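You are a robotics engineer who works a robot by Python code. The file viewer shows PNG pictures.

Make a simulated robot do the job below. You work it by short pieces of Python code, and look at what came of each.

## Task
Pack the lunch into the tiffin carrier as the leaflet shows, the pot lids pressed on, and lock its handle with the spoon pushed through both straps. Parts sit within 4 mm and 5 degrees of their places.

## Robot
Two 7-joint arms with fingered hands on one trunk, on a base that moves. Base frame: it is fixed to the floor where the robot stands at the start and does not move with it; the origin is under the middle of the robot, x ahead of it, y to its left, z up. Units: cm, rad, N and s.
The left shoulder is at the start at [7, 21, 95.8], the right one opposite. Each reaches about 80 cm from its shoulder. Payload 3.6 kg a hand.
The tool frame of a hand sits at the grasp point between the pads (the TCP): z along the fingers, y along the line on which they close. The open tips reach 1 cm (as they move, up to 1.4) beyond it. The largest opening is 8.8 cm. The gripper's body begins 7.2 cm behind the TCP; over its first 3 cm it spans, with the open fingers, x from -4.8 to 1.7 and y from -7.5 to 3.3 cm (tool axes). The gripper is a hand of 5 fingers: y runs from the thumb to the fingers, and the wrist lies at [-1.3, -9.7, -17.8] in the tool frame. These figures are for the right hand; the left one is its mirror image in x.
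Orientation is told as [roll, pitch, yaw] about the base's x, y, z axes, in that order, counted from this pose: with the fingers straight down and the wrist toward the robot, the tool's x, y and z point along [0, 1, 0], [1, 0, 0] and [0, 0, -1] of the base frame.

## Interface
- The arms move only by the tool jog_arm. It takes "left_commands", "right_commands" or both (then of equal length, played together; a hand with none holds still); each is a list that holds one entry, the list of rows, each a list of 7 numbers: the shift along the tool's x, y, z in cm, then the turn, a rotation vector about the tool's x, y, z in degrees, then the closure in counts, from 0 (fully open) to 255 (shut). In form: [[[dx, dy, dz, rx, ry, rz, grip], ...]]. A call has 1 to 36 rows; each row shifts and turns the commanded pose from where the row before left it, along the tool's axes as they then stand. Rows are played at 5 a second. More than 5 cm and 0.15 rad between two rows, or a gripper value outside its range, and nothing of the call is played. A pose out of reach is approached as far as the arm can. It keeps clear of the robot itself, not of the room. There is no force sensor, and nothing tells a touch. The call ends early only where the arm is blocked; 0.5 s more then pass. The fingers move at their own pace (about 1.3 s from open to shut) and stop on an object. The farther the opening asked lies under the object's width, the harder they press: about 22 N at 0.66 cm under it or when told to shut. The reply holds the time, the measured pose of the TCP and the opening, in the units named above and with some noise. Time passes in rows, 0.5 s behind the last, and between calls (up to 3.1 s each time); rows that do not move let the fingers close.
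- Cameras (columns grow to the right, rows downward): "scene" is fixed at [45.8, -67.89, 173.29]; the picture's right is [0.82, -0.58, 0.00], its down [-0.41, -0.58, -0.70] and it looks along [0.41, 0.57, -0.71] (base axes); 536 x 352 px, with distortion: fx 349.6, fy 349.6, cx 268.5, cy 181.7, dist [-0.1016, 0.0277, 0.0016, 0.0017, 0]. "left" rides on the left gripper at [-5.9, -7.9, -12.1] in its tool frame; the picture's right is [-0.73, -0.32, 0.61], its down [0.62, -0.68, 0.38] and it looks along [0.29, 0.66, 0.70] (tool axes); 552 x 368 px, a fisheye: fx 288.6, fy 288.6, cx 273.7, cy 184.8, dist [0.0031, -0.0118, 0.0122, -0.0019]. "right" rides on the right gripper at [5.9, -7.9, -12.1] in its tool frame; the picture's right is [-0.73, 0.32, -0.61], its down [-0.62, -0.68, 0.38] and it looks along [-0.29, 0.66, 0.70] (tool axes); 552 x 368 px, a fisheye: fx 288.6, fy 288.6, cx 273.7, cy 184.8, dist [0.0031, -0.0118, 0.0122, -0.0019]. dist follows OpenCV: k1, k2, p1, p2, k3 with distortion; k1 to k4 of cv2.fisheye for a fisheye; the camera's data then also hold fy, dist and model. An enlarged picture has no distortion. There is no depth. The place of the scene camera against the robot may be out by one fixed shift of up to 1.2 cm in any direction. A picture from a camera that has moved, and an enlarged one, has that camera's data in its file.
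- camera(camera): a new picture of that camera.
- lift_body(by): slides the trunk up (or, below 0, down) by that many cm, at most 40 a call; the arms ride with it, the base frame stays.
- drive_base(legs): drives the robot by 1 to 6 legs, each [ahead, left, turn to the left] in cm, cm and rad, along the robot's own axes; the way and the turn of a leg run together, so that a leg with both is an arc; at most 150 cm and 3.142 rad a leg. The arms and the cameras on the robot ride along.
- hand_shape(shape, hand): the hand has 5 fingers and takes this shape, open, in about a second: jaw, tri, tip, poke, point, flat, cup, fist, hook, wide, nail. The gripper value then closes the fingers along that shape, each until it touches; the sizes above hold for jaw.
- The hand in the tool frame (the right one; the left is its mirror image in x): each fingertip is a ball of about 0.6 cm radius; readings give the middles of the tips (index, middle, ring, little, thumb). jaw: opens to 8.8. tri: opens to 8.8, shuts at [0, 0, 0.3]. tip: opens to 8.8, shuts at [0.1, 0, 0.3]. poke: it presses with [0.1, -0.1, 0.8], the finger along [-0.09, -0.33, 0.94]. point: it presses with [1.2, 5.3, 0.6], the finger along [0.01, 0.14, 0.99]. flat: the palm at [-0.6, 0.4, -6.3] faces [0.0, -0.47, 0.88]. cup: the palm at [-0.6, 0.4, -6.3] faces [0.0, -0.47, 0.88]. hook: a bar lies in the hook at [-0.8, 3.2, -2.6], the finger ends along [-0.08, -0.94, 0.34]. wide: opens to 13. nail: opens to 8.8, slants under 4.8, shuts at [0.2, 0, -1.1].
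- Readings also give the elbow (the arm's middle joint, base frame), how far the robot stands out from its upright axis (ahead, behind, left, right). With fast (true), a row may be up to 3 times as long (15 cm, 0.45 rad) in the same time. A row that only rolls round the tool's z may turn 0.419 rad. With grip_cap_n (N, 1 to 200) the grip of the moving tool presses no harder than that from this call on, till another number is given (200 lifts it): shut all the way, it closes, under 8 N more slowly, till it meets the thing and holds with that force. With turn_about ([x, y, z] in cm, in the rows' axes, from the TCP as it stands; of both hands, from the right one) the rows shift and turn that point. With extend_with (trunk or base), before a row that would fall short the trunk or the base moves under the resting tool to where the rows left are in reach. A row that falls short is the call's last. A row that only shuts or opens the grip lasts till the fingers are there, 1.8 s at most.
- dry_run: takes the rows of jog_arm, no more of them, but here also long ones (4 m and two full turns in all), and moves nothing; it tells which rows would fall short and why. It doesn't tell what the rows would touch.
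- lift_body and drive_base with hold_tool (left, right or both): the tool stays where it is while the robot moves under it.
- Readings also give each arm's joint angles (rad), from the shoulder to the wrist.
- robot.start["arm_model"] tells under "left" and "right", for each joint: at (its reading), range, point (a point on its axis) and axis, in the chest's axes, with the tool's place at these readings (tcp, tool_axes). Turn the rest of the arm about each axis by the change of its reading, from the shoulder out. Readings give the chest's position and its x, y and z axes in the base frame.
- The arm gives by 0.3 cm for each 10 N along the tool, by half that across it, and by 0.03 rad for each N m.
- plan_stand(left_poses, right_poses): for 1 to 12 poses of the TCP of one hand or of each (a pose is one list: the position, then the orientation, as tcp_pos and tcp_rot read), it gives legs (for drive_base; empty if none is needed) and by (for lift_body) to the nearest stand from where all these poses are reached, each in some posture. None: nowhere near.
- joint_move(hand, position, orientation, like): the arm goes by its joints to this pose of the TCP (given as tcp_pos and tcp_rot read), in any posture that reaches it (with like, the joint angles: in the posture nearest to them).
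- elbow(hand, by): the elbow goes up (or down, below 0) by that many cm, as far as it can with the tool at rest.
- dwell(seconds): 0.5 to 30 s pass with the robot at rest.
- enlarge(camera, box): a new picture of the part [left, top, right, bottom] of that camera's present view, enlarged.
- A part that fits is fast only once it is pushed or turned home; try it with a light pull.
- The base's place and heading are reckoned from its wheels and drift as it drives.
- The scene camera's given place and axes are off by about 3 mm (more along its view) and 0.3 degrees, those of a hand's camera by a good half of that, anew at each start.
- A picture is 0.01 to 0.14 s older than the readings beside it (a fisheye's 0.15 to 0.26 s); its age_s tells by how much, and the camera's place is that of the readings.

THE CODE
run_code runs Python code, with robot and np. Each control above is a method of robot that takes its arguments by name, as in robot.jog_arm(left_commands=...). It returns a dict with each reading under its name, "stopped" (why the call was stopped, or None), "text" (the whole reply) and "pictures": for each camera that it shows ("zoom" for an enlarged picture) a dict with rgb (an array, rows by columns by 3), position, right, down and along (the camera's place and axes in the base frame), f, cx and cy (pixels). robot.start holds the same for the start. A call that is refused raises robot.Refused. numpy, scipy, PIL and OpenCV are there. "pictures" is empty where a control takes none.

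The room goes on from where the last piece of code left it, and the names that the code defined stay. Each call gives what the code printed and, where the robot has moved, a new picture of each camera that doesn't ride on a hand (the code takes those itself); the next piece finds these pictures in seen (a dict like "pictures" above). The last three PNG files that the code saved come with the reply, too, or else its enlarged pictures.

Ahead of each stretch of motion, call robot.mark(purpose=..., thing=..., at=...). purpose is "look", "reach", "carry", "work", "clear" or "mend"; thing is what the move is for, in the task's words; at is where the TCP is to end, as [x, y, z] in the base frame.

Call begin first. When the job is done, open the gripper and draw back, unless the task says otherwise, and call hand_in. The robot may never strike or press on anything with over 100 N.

Request:
begin()

```text
The code runs in /workdir/runs/start0.
clock: 0.0
left_tcp_pos: [47.2, 29.95, 118.38]
left_tcp_rot: [-0.001, 0.002, 0.001]
left_grip_width: 8.77
left_shape: jaw
left_fingertips: [[-0.48, 4.94, 0.26], [0.88, 5.04, 0.23], [2.26, 5.05, 0.01], [3.66, 4.72, -1.61], [0.0, -5.03, 0.12]]
left_joint angles: [-0.136, 2.525, 0.613, 1.276, 2.293, -1.41, 0.288]
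left_elbow: [12.88, 37.47, 121.46]
right_tcp_pos: [51.46, -14.94, 112.19]
right_tcp_rot: [0.0, 0.004, -0.002]
right_grip_width: 8.74
right_shape: jaw
right_fingertips: [[0.49, 4.93, 0.24], [-0.87, 4.98, 0.3], [-2.26, 5.02, -0.03], [-3.54, 4.81, -1.62], [-0.04, -4.97, 0.1]]
right_joint angles: [2.639, 0.543, -2.023, 1.436, 1.96, -1.41, 0.78]
right_elbow: [21.65, -34.66, 119.39]
trunk travel left (down, up): [-49.4, 44.6]
robot x, y, heading: [0.25, -0.16, 0.002]
stands out: [57.8, 26.7, 44.9, 42.3]
chest position: [0.13, 0.09, 95.86]
chest axes: [[1.0, 0.0, -0.0021], [0.0, 1.0, -0.0004], [0.0021, 0.0004, 1.0]]
at 0 s; pictures: scene
```

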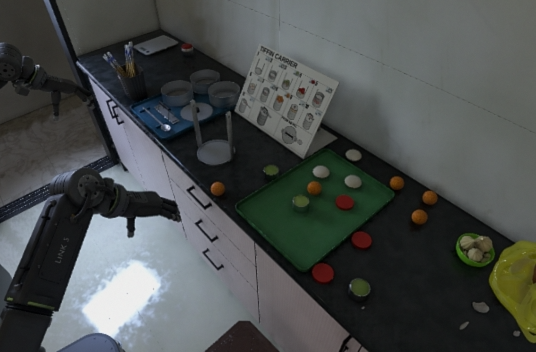

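```python
from PIL import Image
import cv2, json
print(robot.start.keys())
p=robot.start['pictures']['scene']
print({k:v for k,v in p.items() if k!='rgb'})
print(json.dumps(robot.start['arm_model'],default=str))
def save(p,name,s=1):
    im=Image.fromarray(np.asarray(p['rgb'] if isinstance(p,dict) else p).astype(np.uint8))
    if s!=1: im=im.resize((int(im.width*s),int(im.height*s)),Image.LANCZOS)
    im.save(name)
r=robot.enlarge(camera='scene',box=[225,40,345,165])
print(r['text'])
z=r['pictures']['zoom']; print({k:v for k,v in z.items() if k!='rgb'}, z['rgb'].shape)
save(z,'a.png',2)
r=robot.enlarge(camera='scene',box=[120,55,260,175]); save(r['pictures']['zoom'],'b.png',2)
r=robot.enlarge(camera='scene',box=[195,135,455,310]); save(r['pictures']['zoom'],'c.png',2)
```

```text
dict_keys(['stopped', 'text', 'clock', 'left_tcp_pos', 'left_tcp_rot', 'left_grip_width', 'left_shape', 'left_fingertips', 'left_joint angles', 'left_elbow', 'right_tcp_pos', 'right_tcp_rot', 'right_grip_width', 'right_shape', 'right_fingertips', 'right_joint angles', 'right_elbow', 'trunk travel left (down, up)', 'robot x, y, heading', 'stands out', 'chest position', 'chest axes', 'pictures', 'arm_model'])
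{'position': array([ 45.8 , -67.89, 173.29]), 'right': array([ 0.8168, -0.577 ,  0.    ]), 'down': array([-0.4103, -0.5809, -0.703 ]), 'along': array([ 0.4056,  0.5742, -0.7112]), 'f': 349.6, 'cx': 268.5, 'cy': 181.7, 'fy': 349.6, 'dist': array([-0.1016,  0.0277,  0.0016,  0.0017,  0.    ]), 'model': 'radial', 'age_s': 0.026}
{"left": {"at": [-0.13631, 2.52619, 0.61191, 1.27514, 2.29371, -1.41092, 0.2885], "range": [[-1.15192, 2.96706], [-0.40143, 2.56563], [-2.56563, 2.56563], [0.03491, 2.51327], [-2.86234, 2.86234], [-1.41372, 1.41372], [-3.00197, 3.00197]], "point": [[6.79, 14.2, 0.03], [6.79, 20.99, 0.04], [7.8, 26.3, 7.49], [12.64, 37.33, 25.51], [20.14, 36.72, 31.72], [36.98, 31.16, 40.54], [40.3, 31.16, 36.16]], "axis": [[0.0, -1.0, -0.0004], [0.991, 0.0001, -0.1338], [-0.1093, -0.5769, -0.8094], [0.506, 0.6686, -0.5449], [-0.8503, 0.2806, -0.4452], [-0.2261, -0.9587, -0.1723], [-0.6045, -0.0006, 0.7966]], "slides": [false, false, false, false, false, false, false], "tcp": [46.73, 29.91, 22.79], "tool_axes": [[-0.0005, 1.0, 0.0004], [1.0, 0.0005, 0.0033], [0.0033, 0.0004, -1.0]]}, "right": {"at": [2.63911, 0.54297, -2.02284, 1.43658, 1.96, -1.41092, 0.78086], "range": [[-1.15192, 2.96706], [-0.40143, 2.56563], [-2.56563, 2.56563], [0.03491, 2.51327], [-2.86234, 2.86234], [-1.41372, 1.41372], [-3.00197, 3.00197]], "point": [[6.79, -14.27, 0.02], [6.79, -21.06, 0.02], [10.57, -25.82, 6.93], [21.16, -34.68, 23.64], [28.22, -30.0, 28.5], [41.2, -16.26, 34.39], [44.52, -16.26, 30.01]], "axis": [[0.0, -1.0, -0.0004], [0.8775, 0.0002, -0.4796], [0.4107, -0.5169, 0.7511], [-0.6811, 0.3738, 0.6296], [0.6557, 0.694, 0.2973], [0.5599, -0.7111, 0.4252], [0.6044, -0.0005, -0.7967]], "slides": [false, false, false, false, false, false, false], "tcp": [50.95, -15.01, 16.64], "tool_axes":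 [[0.0012, 1.0, 0.0003], [1.0, -0.0012, 0.0033], [0.0033, 0.0003, -1.0]]}}
2.74 times; it has an f, cx and cy of its own
{'position': array([ 45.8 , -67.89, 173.29]), 'right': array([ 0.8168, -0.577 ,  0.    ]), 'down': array([-0.4103, -0.5809, -0.703 ]), 'along': array([ 0.4056,  0.5742, -0.7112]), 'f': 956.5, 'cx': 222.0, 'cy': 396.6, 'age_s': 0.026} (351, 536, 3)
at 0 s; pictures: a.png, b.png, c.png
```

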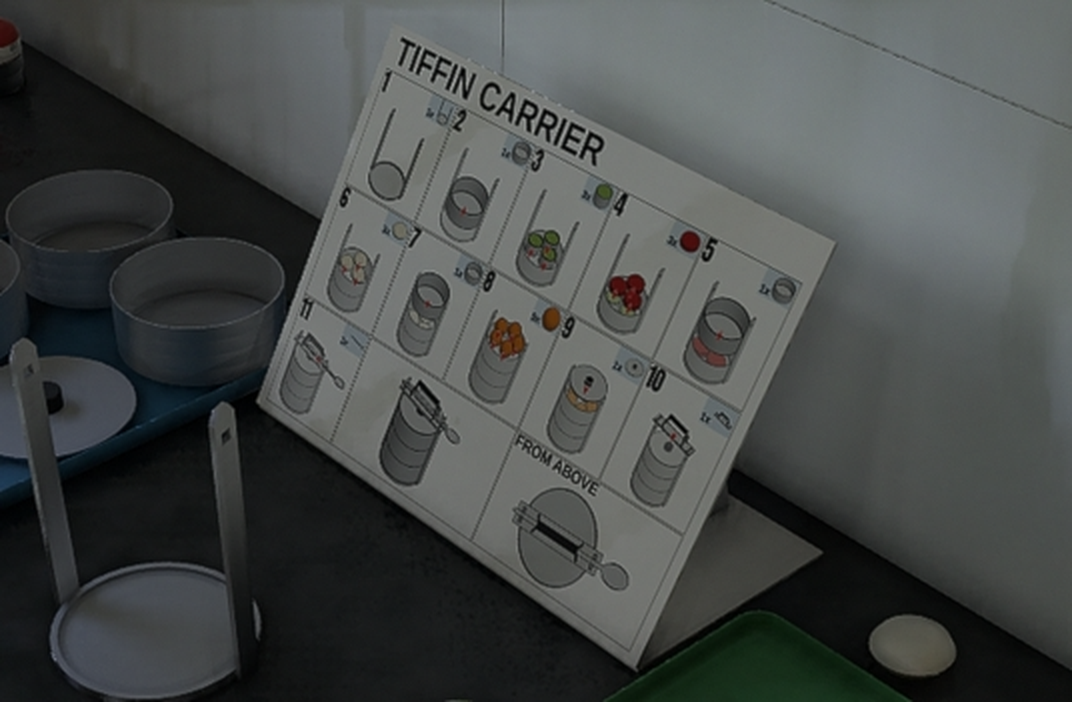

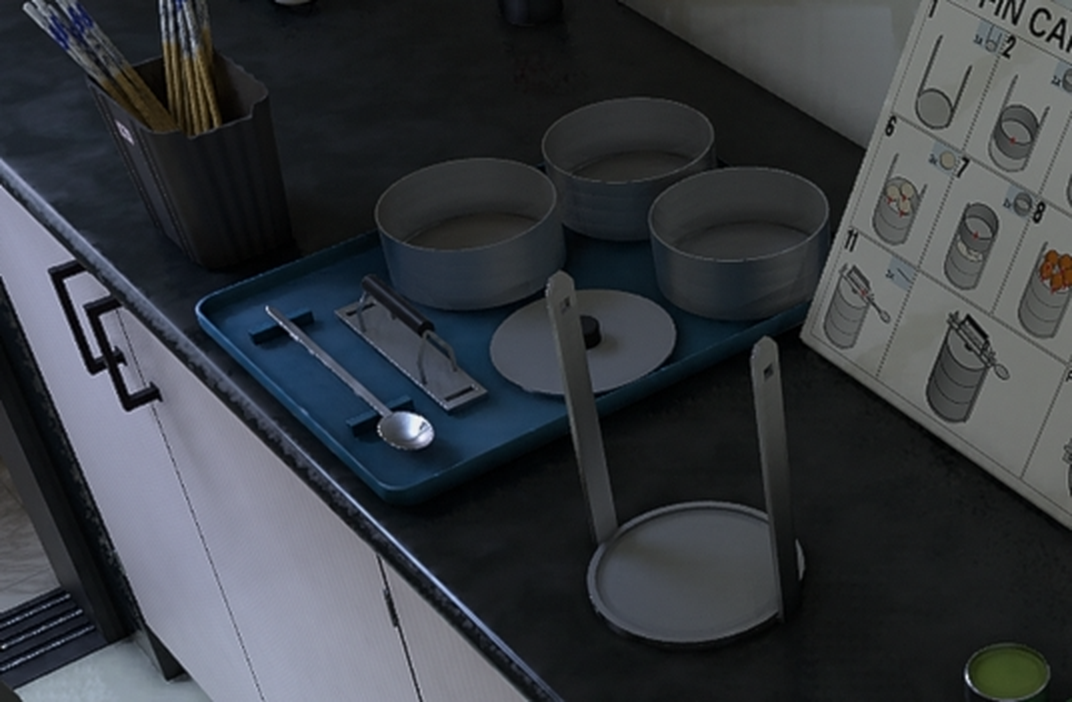

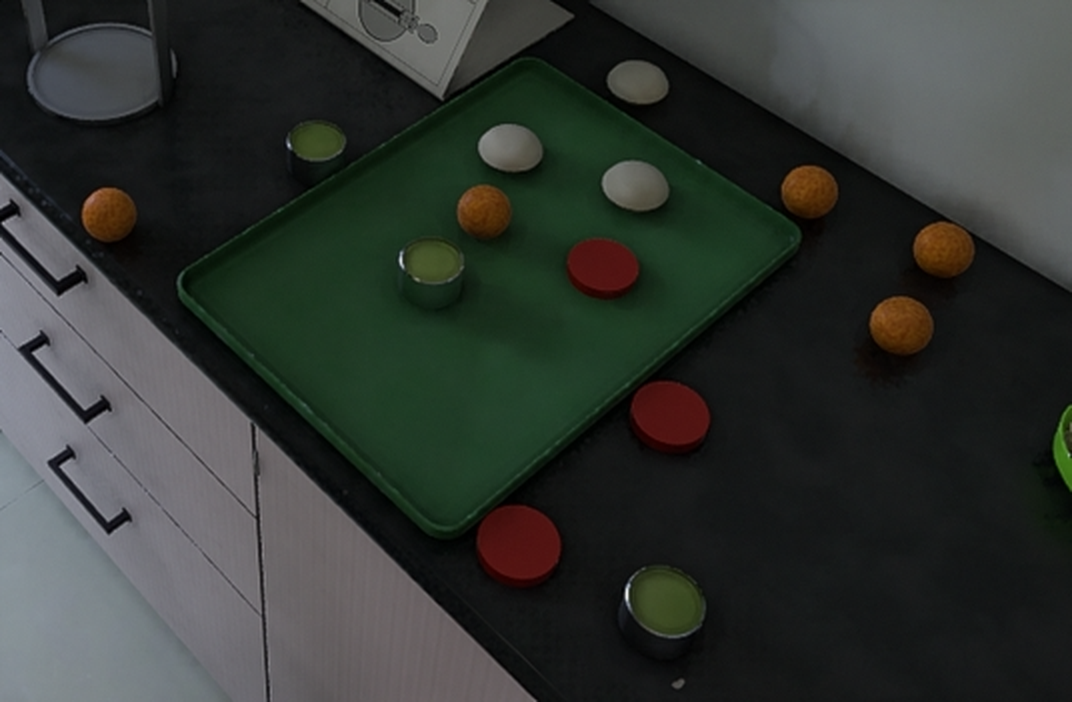

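```python
def zoom(cam,box,name=None,s=2,gain=1.0):
    r=robot.enlarge(camera=cam,box=box); z=r['pictures']['zoom']
    if name:
        a=np.clip((z['rgb']/255.)**0.8*gain*255,0,255)
        save(a,name,s)
    return z
zoom('scene',[245,55,310,100],'a.png',2.5,1.5)
zoom('scene',[280,72,345,118],'b.png',2.5,1.5)
zoom('scene',[232,82,297,128],'c.png',2.5,1.5)
```

```text
at 0 s; pictures: a.png, b.png, c.png
```

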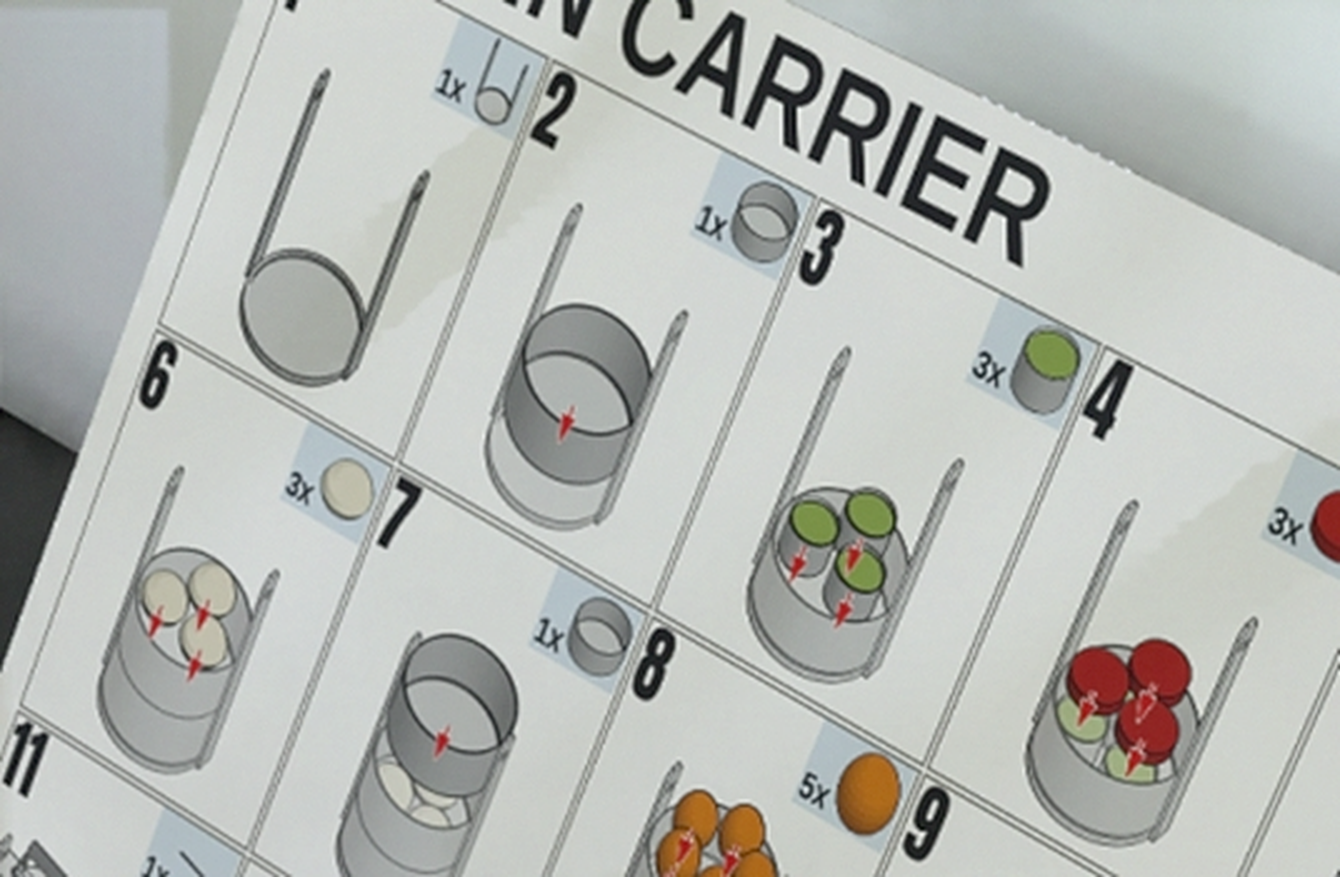

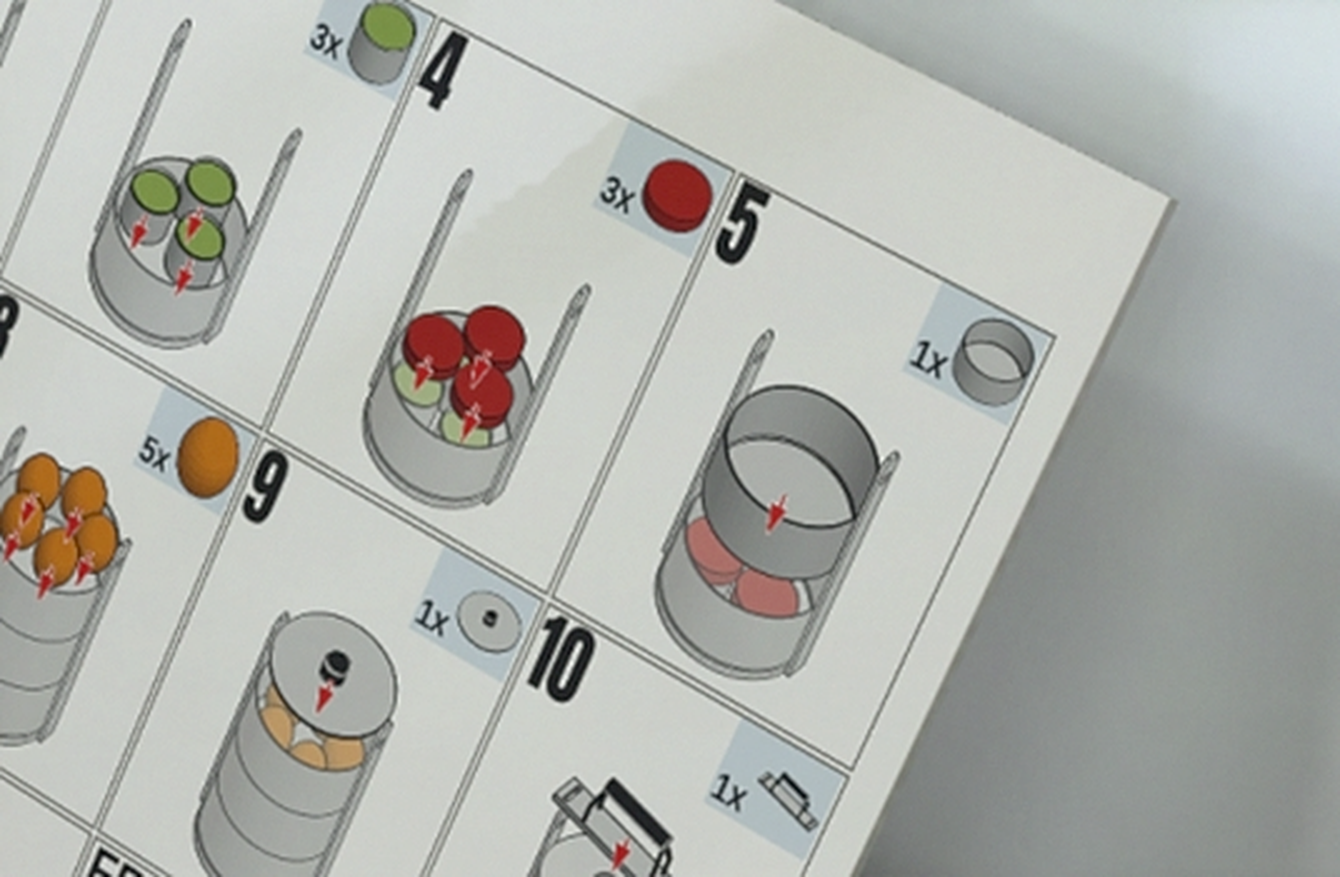

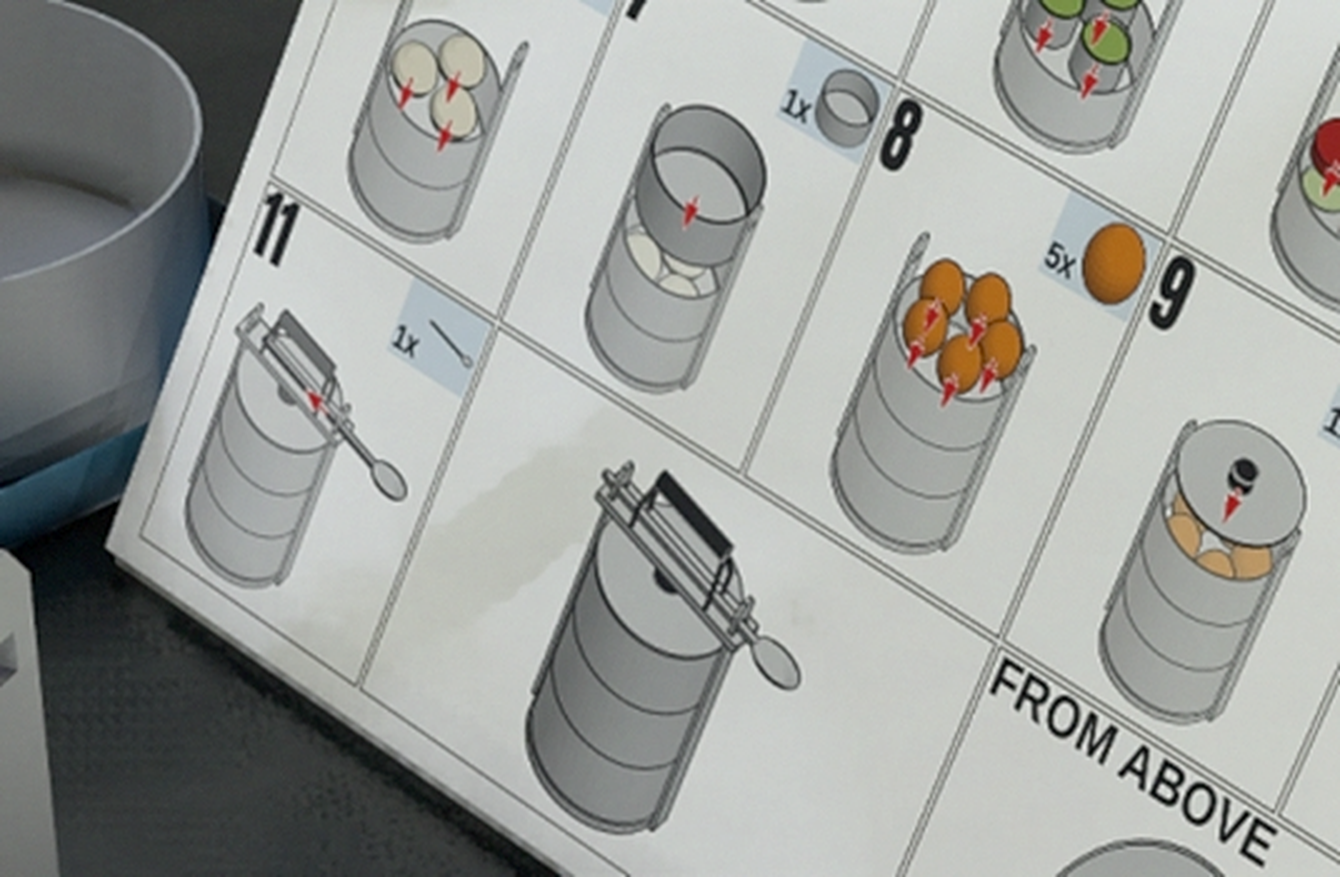

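```python
zoom('scene',[262,100,332,156],'a.png',2.5,1.5)
pl=robot.camera(camera='left')['pictures']['left']; pr=robot.camera(camera='right')['pictures']['right']
save(pl,'b.png',2); save(pr,'c.png',2)
print({k:v for k,v in pl.items() if k!='rgb'});print({k:v for k,v in pr.items() if k!='rgb'})
```

```text
{'position': array([ 39.51,  23.89, 130.51]), 'right': array([-0.3234, -0.7261, -0.6068]), 'down': array([-0.6824,  0.6232, -0.382 ]), 'along': array([ 0.6555,  0.2905, -0.697 ]), 'f': 288.6, 'cx': 273.7, 'cy': 184.8, 'fy': 288.6, 'dist': array([ 0.0031, -0.0118,  0.0122, -0.0019]), 'model': 'fisheye', 'age_s': 0.222}
{'position': array([ 43.53,  -9.02, 124.41]), 'right': array([ 0.3229, -0.7271,  0.6059]), 'down': array([-0.6826, -0.6224, -0.383 ]), 'along': array([ 0.6555, -0.2899, -0.6973]), 'f': 288.6, 'cx': 273.7, 'cy': 184.8, 'fy': 288.6, 'dist': array([ 0.0031, -0.0118,  0.0122, -0.0019]), 'model': 'fisheye', 'age_s': 0.224}
at 0 s; pictures: a.png, b.png, c.png
```

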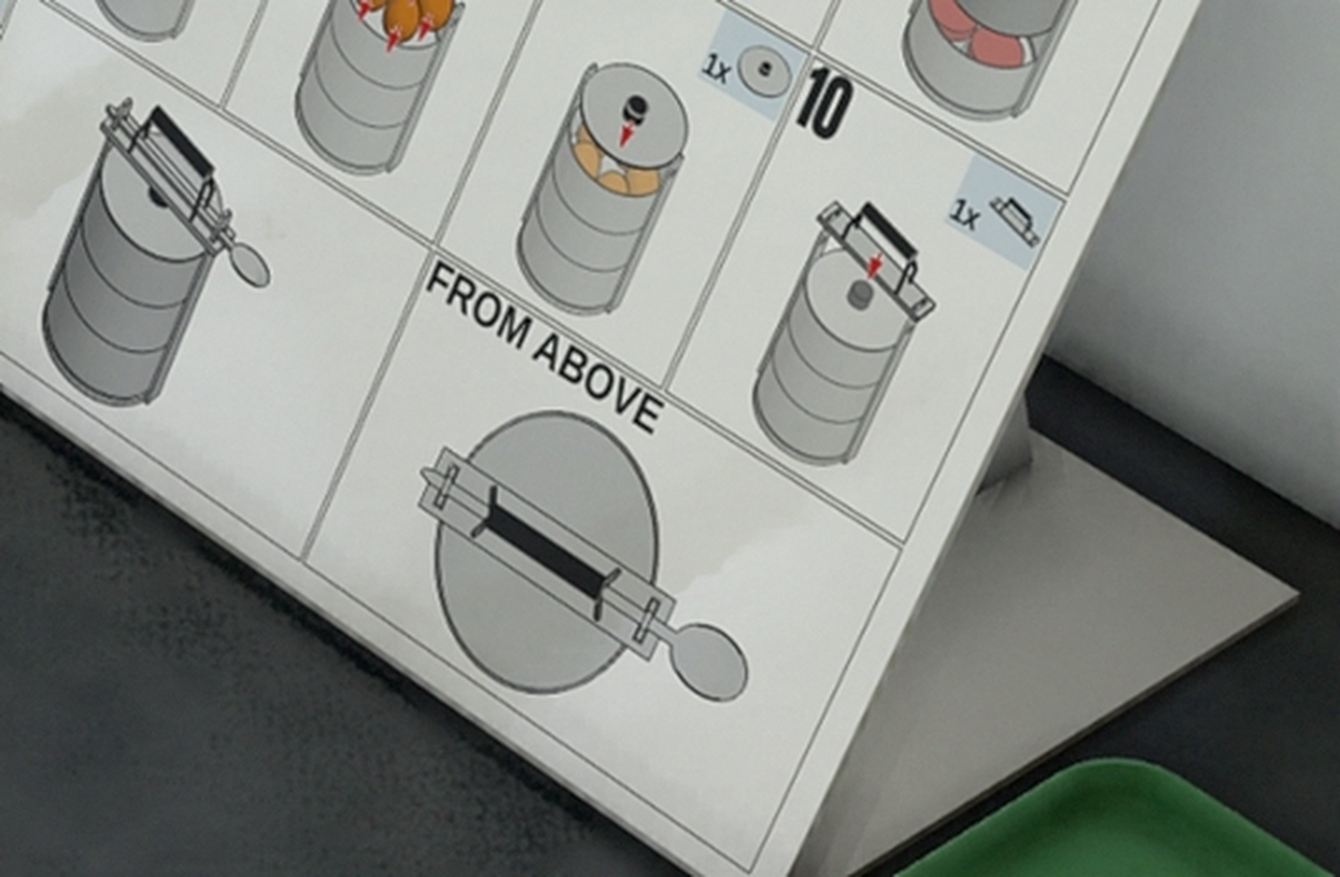

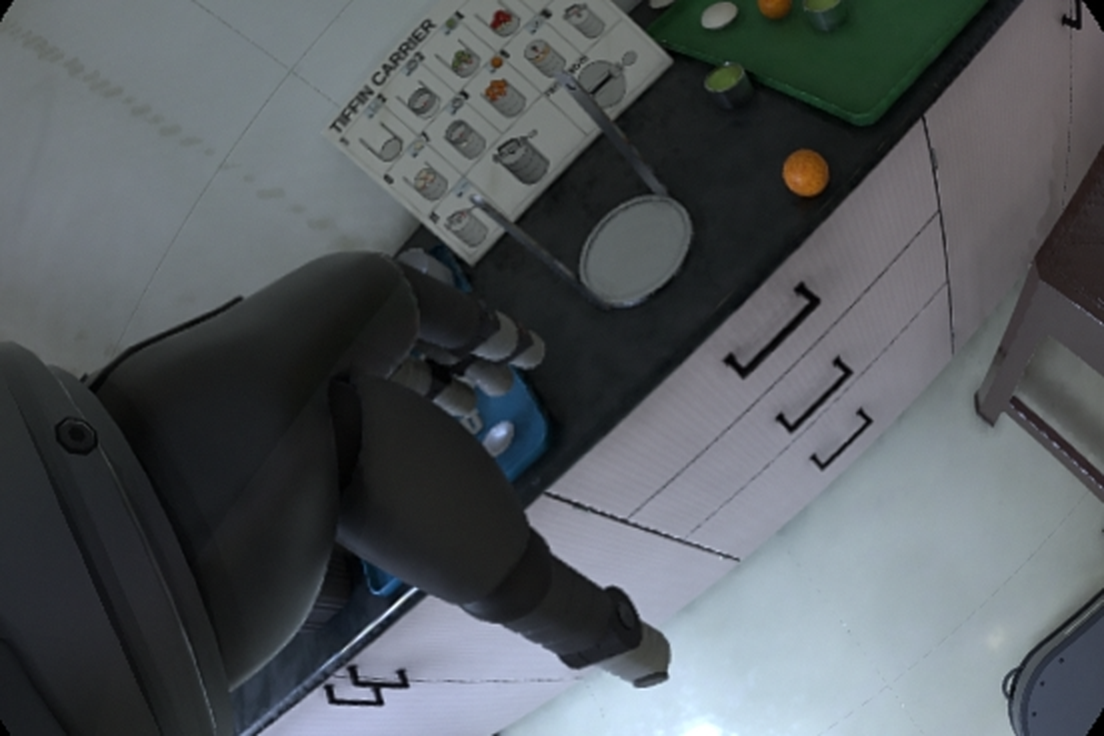

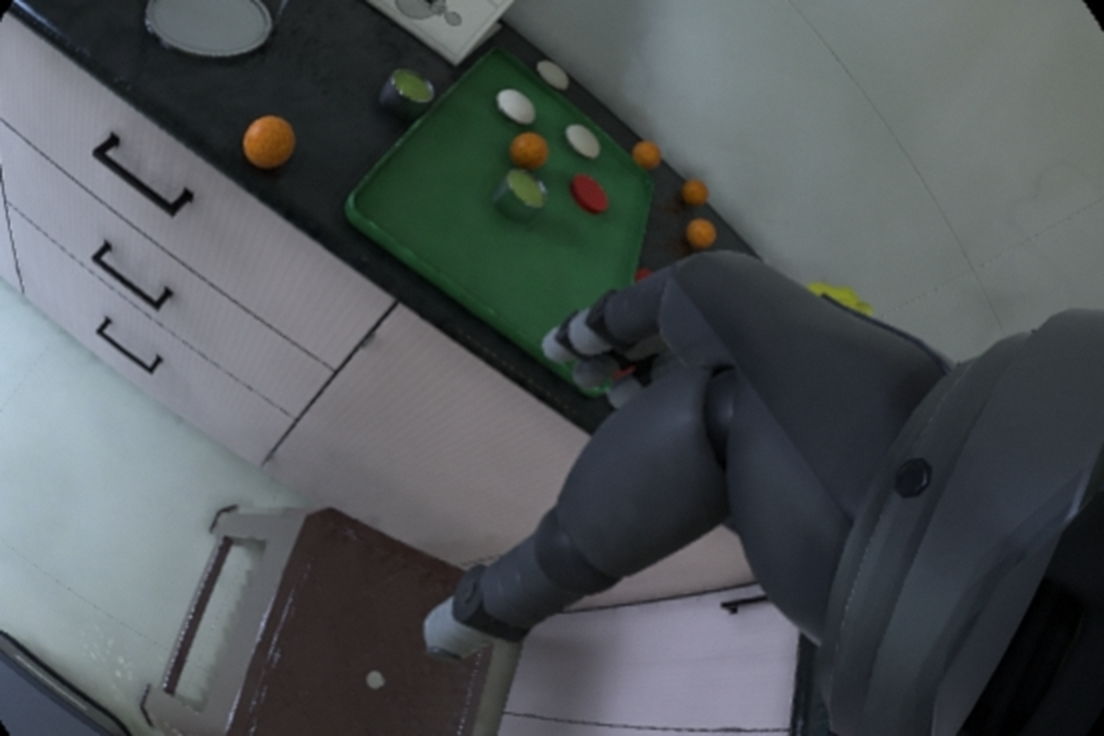

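```python
from scipy.spatial.transform import Rotation as Rot
from scipy.optimize import least_squares
np.set_printoptions(precision=2,suppress=True,linewidth=160)
def KK(p): return np.array([[p['f'],0,p['cx']],[0,p.get('fy',p['f']),p['cy']],[0,0,1.]])
def CR(p): return np.array([p['right'],p['down'],p['along']],float)
def ray(p,uv):
    uv=np.array(uv,float).reshape(-1,1,2)
    m=p.get('model')
    if m=='fisheye': n=cv2.fisheye.undistortPoints(uv,KK(p),np.array(p['dist'],float))
    elif m: n=cv2.undistortPointsIter(uv,KK(p),np.array(p['dist'],float),None,None,(3,50,1e-9))
    else: n=(uv-[p['cx'],p['cy']])/p['f']
    n=n.reshape(-1,2); d=np.c_[n,np.ones(len(n))]@CR(p)
    d/=np.linalg.norm(d,axis=1)[:,None]
    return d[0] if len(d)==1 else d
def proj(p,X):
    X=np.array(X,float).reshape(-1,3); c=(X-p['position'])@CR(p).T
    m=p.get('model')
    if m=='fisheye':
        r=np.hypot(c[:,0],c[:,1])+1e-12; th=np.arctan2(r,c[:,2]); k=p['dist']
        td=th*(1+k[0]*th**2+k[1]*th**4+k[2]*th**6+k[3]*th**8)
        uv=c[:,:2]/r[:,None]*td[:,None]*p['f']+[p['cx'],p['cy']]
    elif m: uv=cv2.projectPoints(c,np.zeros(3),np.zeros(3),KK(p),np.array(p['dist'],float))[0].reshape(-1,2)
    else: uv=c[:,:2]/c[:,2:]*p['f']+[p['cx'],p['cy']]
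    return uv[0] if len(uv)==1 else uv
def onz(p,uv,z):
    d=ray(p,uv); o=np.array(p['position'])
    return o+d*((z-o[2])/d[...,2])[...,None] if d.ndim>1 else o+d*(z-o[2])/d[2]
def tri(obs):
    A=np.zeros((3,3));b=np.zeros(3)
    for p,uv in obs:
        d=ray(p,uv);M=np.eye(3)-np.outer(d,d);A+=M;b+=M@p['position']
    X=np.linalg.solve(A,b)
    res=[np.linalg.norm(np.cross(X-p['position'],ray(p,uv))) for p,uv in obs]
    return X,np.array(res)
S0=robot.start['pictures']['scene']
def blobs(p,kind):
    h=cv2.cvtColor(p['rgb'].astype(np.uint8),cv2.COLOR_RGB2HSV)
    H,S,V=[h[...,i].astype(int) for i in range(3)]
    if kind=='orange': m=(H>6)&(H<22)&(S>130)&(V>35)
    if kind=='red': m=((H<6)|(H>170))&(S>120)&(V>30)
    if kind=='lime': m=(H>30)&(H<52)&(S>90)&(V>40)
    n,l,st,c=cv2.connectedComponentsWithStats(m.astype(np.uint8))
    return [(c[i],st[i,4]) for i in range(1,n) if st[i,4]>20]
for nm,p in [('S',S0),('L',pl),('R',pr)]:
    for k in ['orange','red','lime']: print(nm,k,[(c.round(1).tolist(),int(a)) for c,a in blobs(p,k)])
```

```text
S orange [([123.3, 72.6], 23), ([396.4, 182.3], 159), ([217.4, 188.2], 157), ([313.7, 187.6], 150), ([429.3, 197.0], 179), ([418.9, 216.2], 199), ([534.2, 275.1], 40)]
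S red [([186.3, 45.9], 41), ([344.1, 202.1], 186), ([361.3, 239.5], 286), ([322.5, 272.9], 365)]
S lime [([270.5, 169.6], 90), ([300.8, 199.9], 132), ([472.9, 252.4], 432), ([508.5, 265.1], 750), ([519.3, 276.5], 21), ([359.8, 287.0], 209), ([529.6, 328.8], 254)]
L orange [([387.0, 3.4], 117), ([247.4, 44.4], 52), ([402.4, 86.1], 454)]
L red [([249.7, 9.2], 40)]
L lime [([409.3, 1.6], 58), ([361.5, 38.2], 136)]
R orange [([133.6, 70.7], 539), ([264.2, 74.8], 254), ([322.7, 76.8], 140), ([346.6, 96.3], 129), ([349.8, 116.5], 172)]
R red [([293.8, 96.6], 210)]
R lime [([205.4, 42.3], 151), ([270.8, 74.0], 30), ([262.6, 93.4], 174), ([420.1, 147.9], 198)]
at 0 s; pictures: none, as the robot has not moved
```

```python
print('o1',tri([(S0,[217.4,188.2]),(pl,[402.4,86.1]),(pr,[133.6,70.7])]))
print('o1 LR',tri([(pl,[402.4,86.1]),(pr,[133.6,70.7])]))
print('o2',tri([(S0,[313.7,187.6]),(pr,[264.2,74.8])]))
print('o3',tri([(S0,[396.4,182.3]),(pr,[322.7,76.8])]))
print('o4',tri([(S0,[429.3,197.0]),(pr,[346.6,96.3])]))
print('o5',tri([(S0,[418.9,216.2]),(pr,[349.8,116.5])]))
print('r1',tri([(S0,[344.1,202.1]),(pr,[293.8,96.6])]))
print('g1',tri([(S0,[270.5,169.6]),(pr,[205.4,42.3]),(pl,[361.5,38.2])]))
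print('g2',tri([(S0,[300.8,199.9]),(pr,[262.6,93.4])]))
print('base',tri([(S0,[215,151.5]),(pl,[318,125])]))
za=zoom('scene',[185,95,245,170],'a.png',2.5,1.6)
zb=zoom('left',[220,25,360,165],'b.png',2.5,1.5)
zc=zoom('scene',[130,90,215,145],'c.png',2.5,1.7)
```

```text
o1 (array([78.04,  8.39, 87.33]), array([0.79, 0.37, 0.51]))
o1 LR (array([77.41,  8.25, 87.46]), array([0.14, 0.14]))
o2 (array([105.77,  -9.75,  86.63]), array([0.53, 0.53]))
o3 (array([132.05, -24.25,  85.73]), array([0.63, 0.63]))
o4 (array([136.01, -35.62,  85.52]), array([0.74, 0.74]))
o5 (array([125.95, -38.87,  85.68]), array([0.69, 0.69]))
r1 (array([110.95, -19.63,  84.82]), array([0.58, 0.58]))
g1 (array([97.45,  4.59, 88.28]), array([0.8 , 0.63, 0.45]))
g2 (array([ 97.95, -12.25,  87.58]), array([0.59, 0.59]))
base (array([87.41, 26.97, 86.04]), array([0.77, 0.77]))
at 0 s; pictures: a.png, b.png, c.png
```

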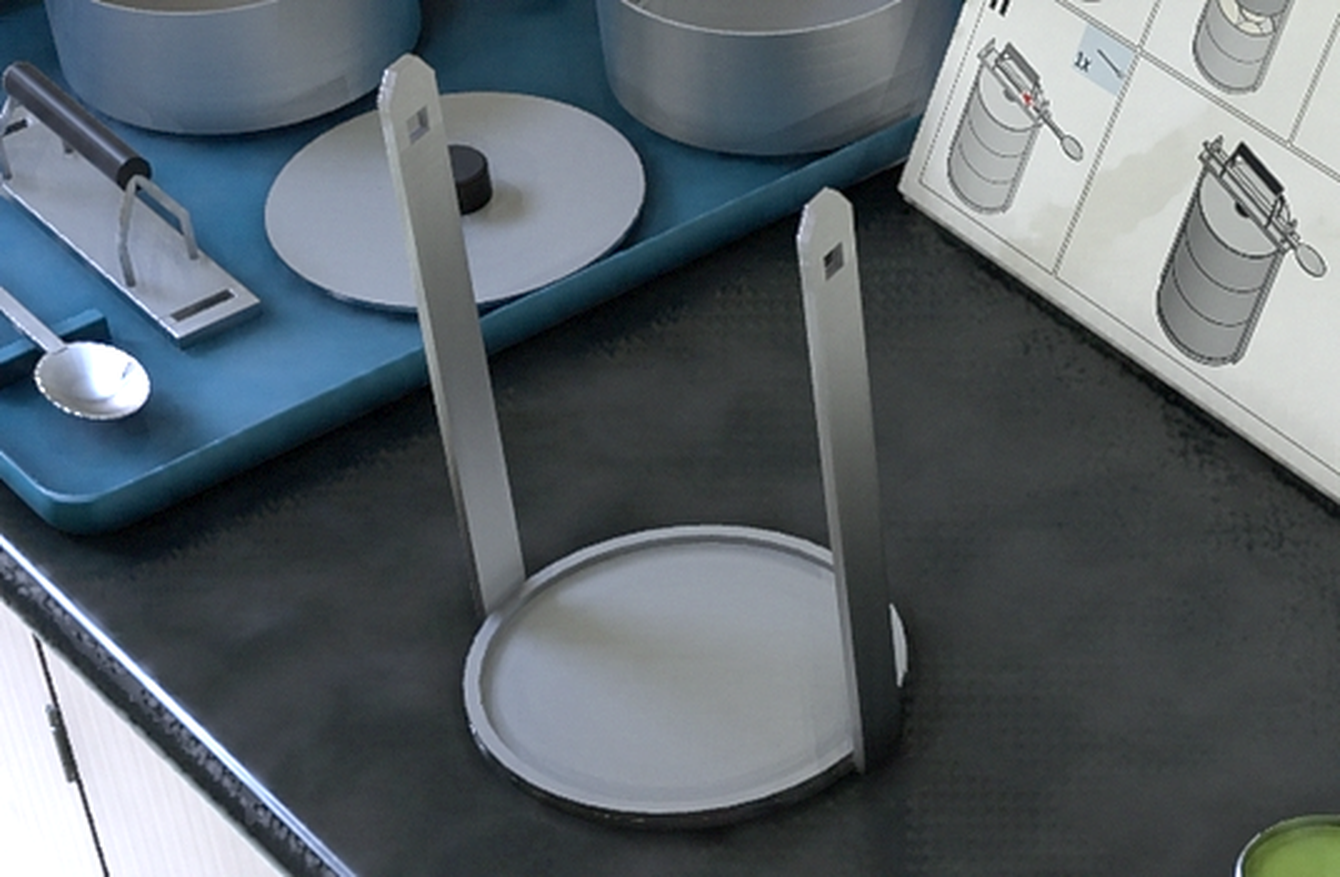

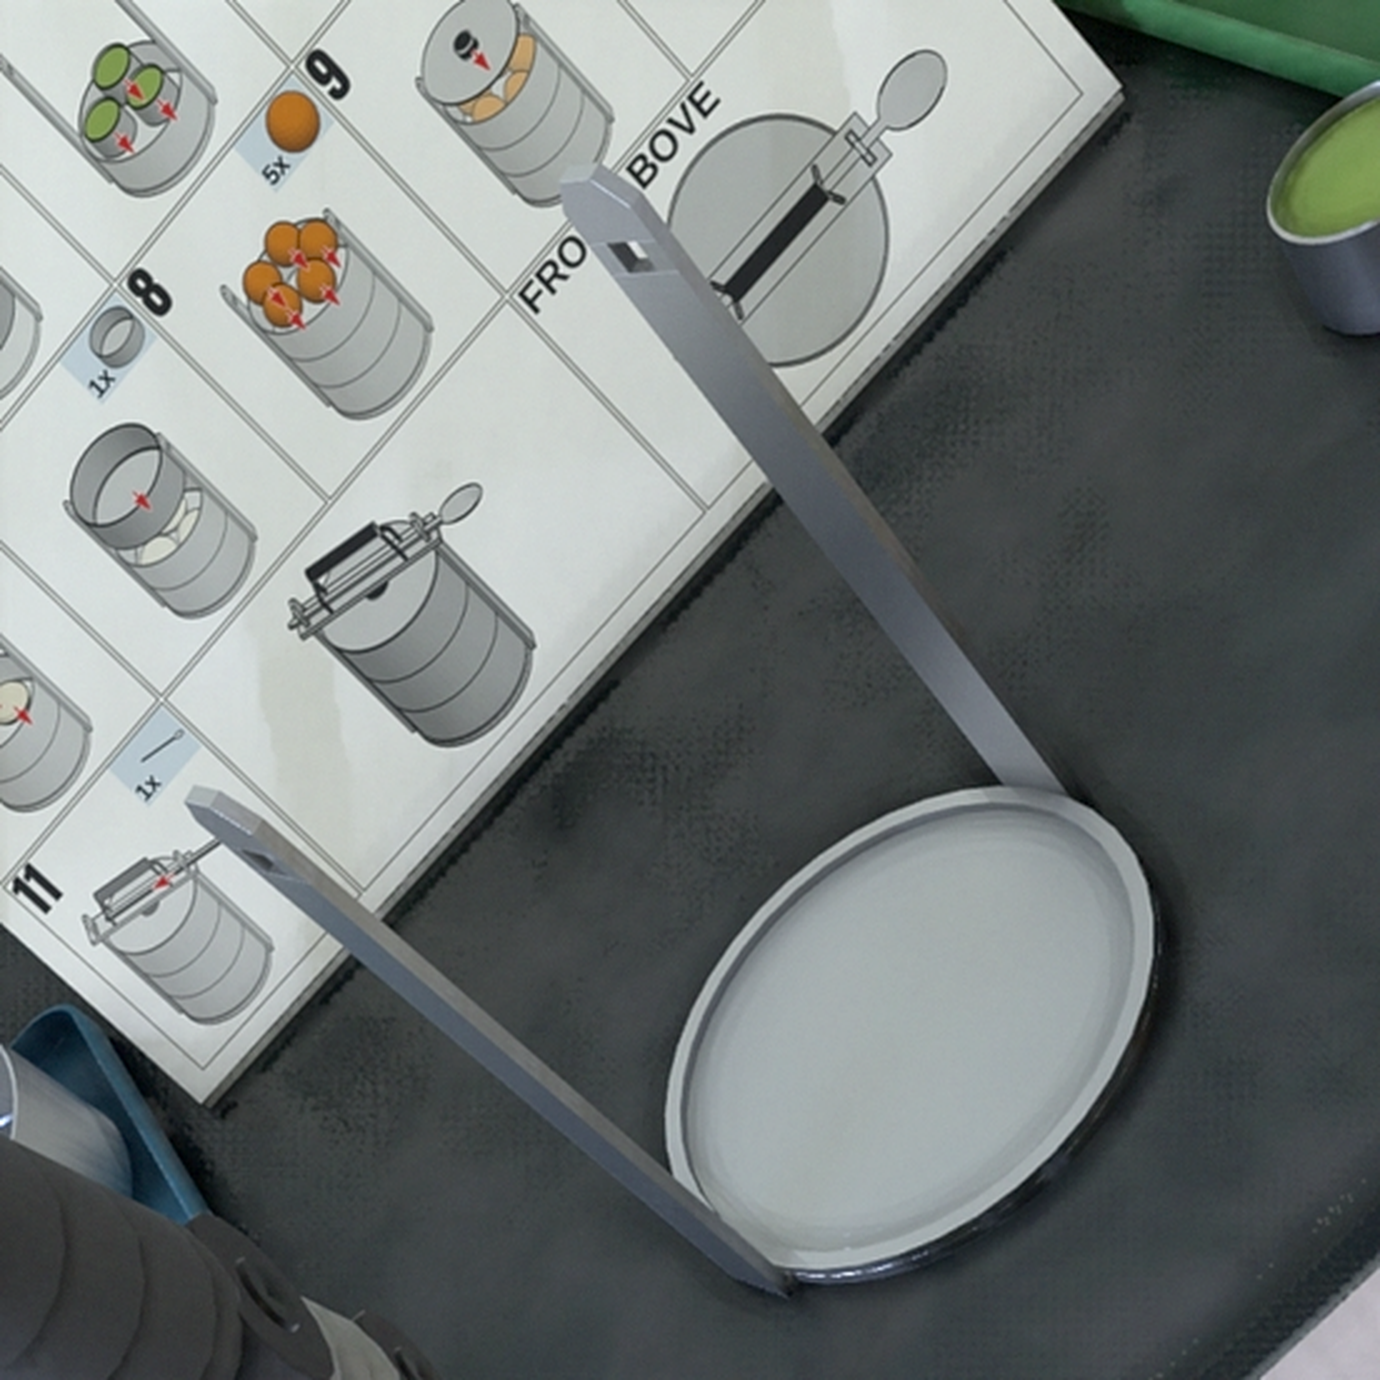

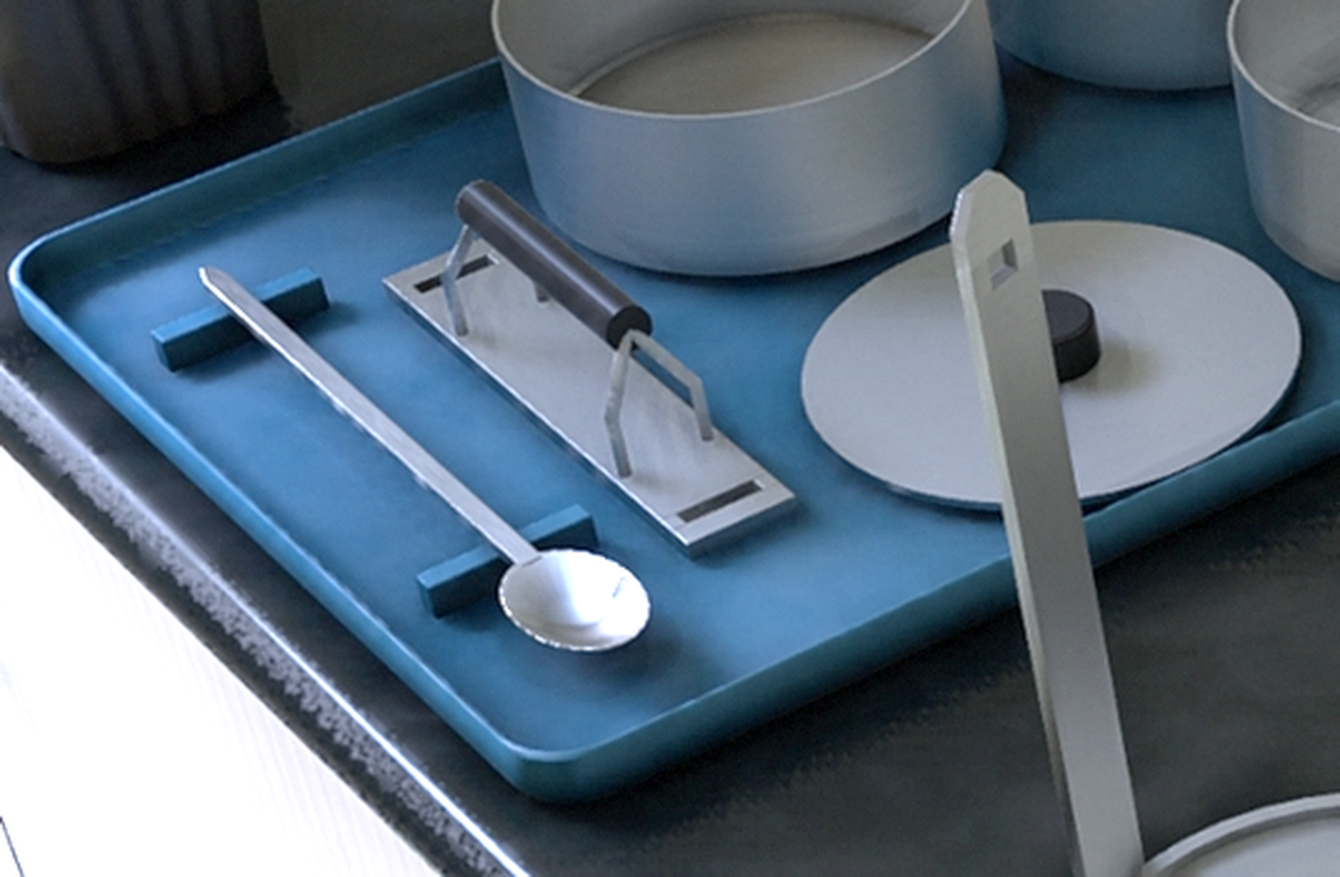

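```python
def topview(p,z,x0,x1,y0,y1,s=6,grid=10,gain=1.5):
    xs=np.arange(x1,x0,-1/s); ys=np.arange(y1,y0,-1/s)
    X,Y=np.meshgrid(xs,ys,indexing='ij')
    uv=proj(p,np.c_[X.ravel(),Y.ravel(),np.full(X.size,z)]).reshape(X.shape+(2,)).astype(np.float32)
    im=cv2.remap(p['rgb'].astype(np.uint8),uv[...,0],uv[...,1],cv2.INTER_CUBIC)
    im=np.clip((im/255.)**0.8*gain*255,0,255).astype(np.uint8).copy()
    if grid:
      for x in np.arange(np.ceil(x0/grid)*grid,x1,grid):
        v=int(round((x1-x)*s)); im[v:v+1,::3]=(255,255,0); cv2.putText(im,'%g'%x,(2,v-2),0,0.45,(255,255,0),1)
      for y in np.arange(np.ceil(y0/grid)*grid,y1,grid):
        u=int(round((y1-y)*s)); im[::3,u:u+1]=(255,255,0); cv2.putText(im,'%g'%y,(u+2,12),0,0.45,(255,255,0),1)
    return im
save(topview(S0,85,55,150,-80,110,s=7),'a.png')
save(topview(pr,0,-20,100,-100,80,s=5),'b.png')
save(topview(pl,0,-20,100,-100,80,s=5),'c.png')
```

```text
at 0 s; pictures: a.png, b.png, c.png
```

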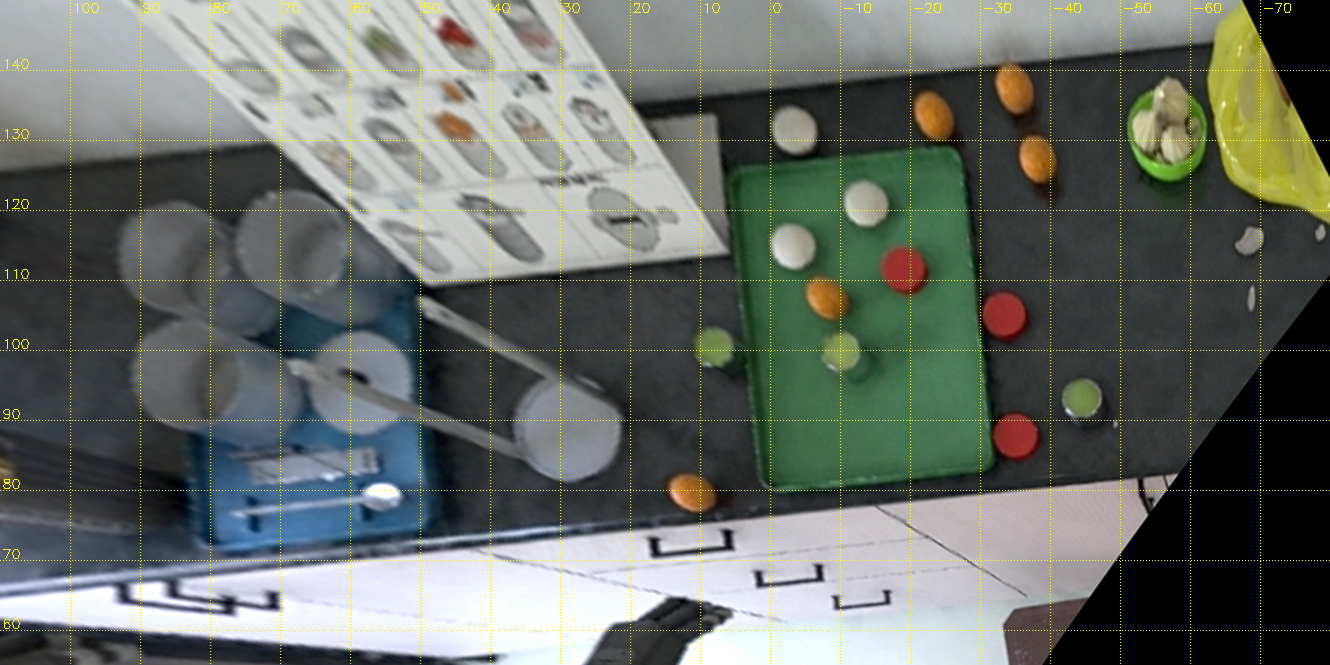

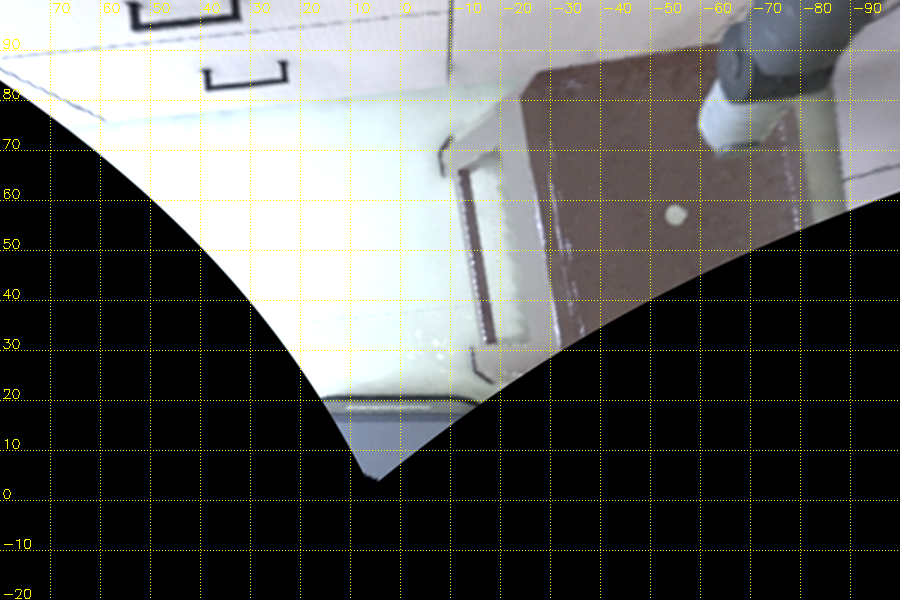

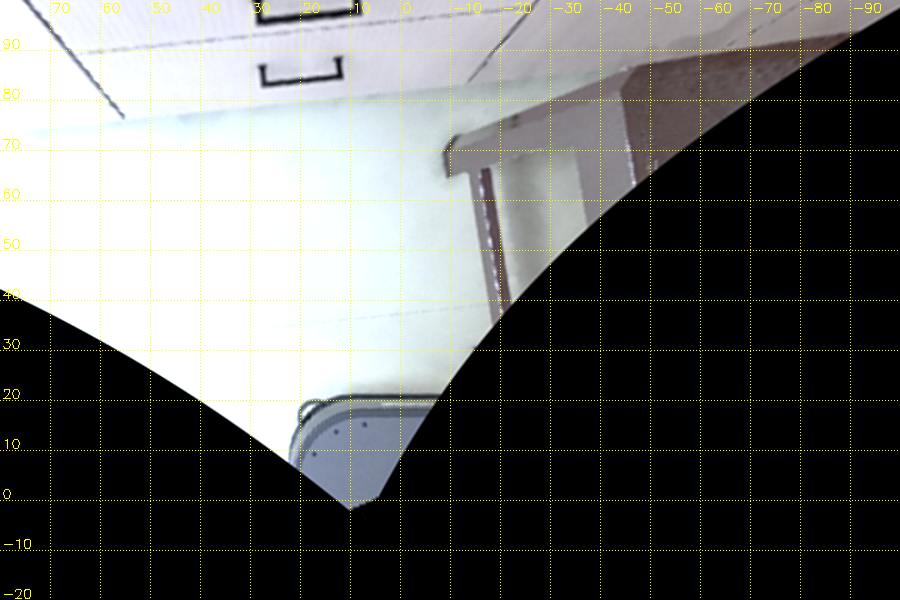

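```python
for i in range(4):
    r=robot.camera(camera='right'); p=r['pictures']['right']
    print(p['position'],np.round(p['along'],4).tolist(),list(r.keys()) if i==0 else '', r['text'][:200])
print([m for m in dir(robot) if not m.startswith('_')])
z1=zoom('right',[0,225,215,368],'a.png',2,1.3); print({k:v for k,v in z1.items() if k!='rgb'},z1['rgb'].shape)
z2=zoom('left',[430,60,552,368],'b.png',2,1.3); print({k:v for k,v in z2.items() if k!='rgb'},z2['rgb'].shape)
z3=zoom('scene',[0,180,300,352],'c.png',2,1.5)
```

```text
[ 43.53  -9.02 124.41] [0.6555, -0.2899, -0.6973] ['stopped', 'text', 'taken', 'pictures'] taken
[ 43.53  -9.02 124.41] [0.6555, -0.2899, -0.6973]  taken
[ 43.53  -9.02 124.41] [0.6555, -0.2899, -0.6973]  taken
[ 43.53  -9.02 124.41] [0.6555, -0.2899, -0.6973]  taken
['Refused', 'start']
{'position': array([ 43.53,  -9.02, 124.41]), 'right': array([ 0.32, -0.73,  0.61]), 'down': array([-0.68, -0.62, -0.38]), 'along': array([ 0.66, -0.29, -0.7 ]), 'f': 275.7, 'cx': 591.0, 'cy': -39.5, 'age_s': 0.224} (552, 552, 3)
{'position': array([ 39.51,  23.89, 130.51]), 'right': array([-0.32, -0.73, -0.61]), 'down': array([-0.68,  0.62, -0.38]), 'along': array([ 0.66,  0.29, -0.7 ]), 'f': 192.7, 'cx': 138.5, 'cy': 138.5, 'age_s': 0.222} (552, 552, 3)
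at 0 s; pictures: a.png, b.png, c.png
```

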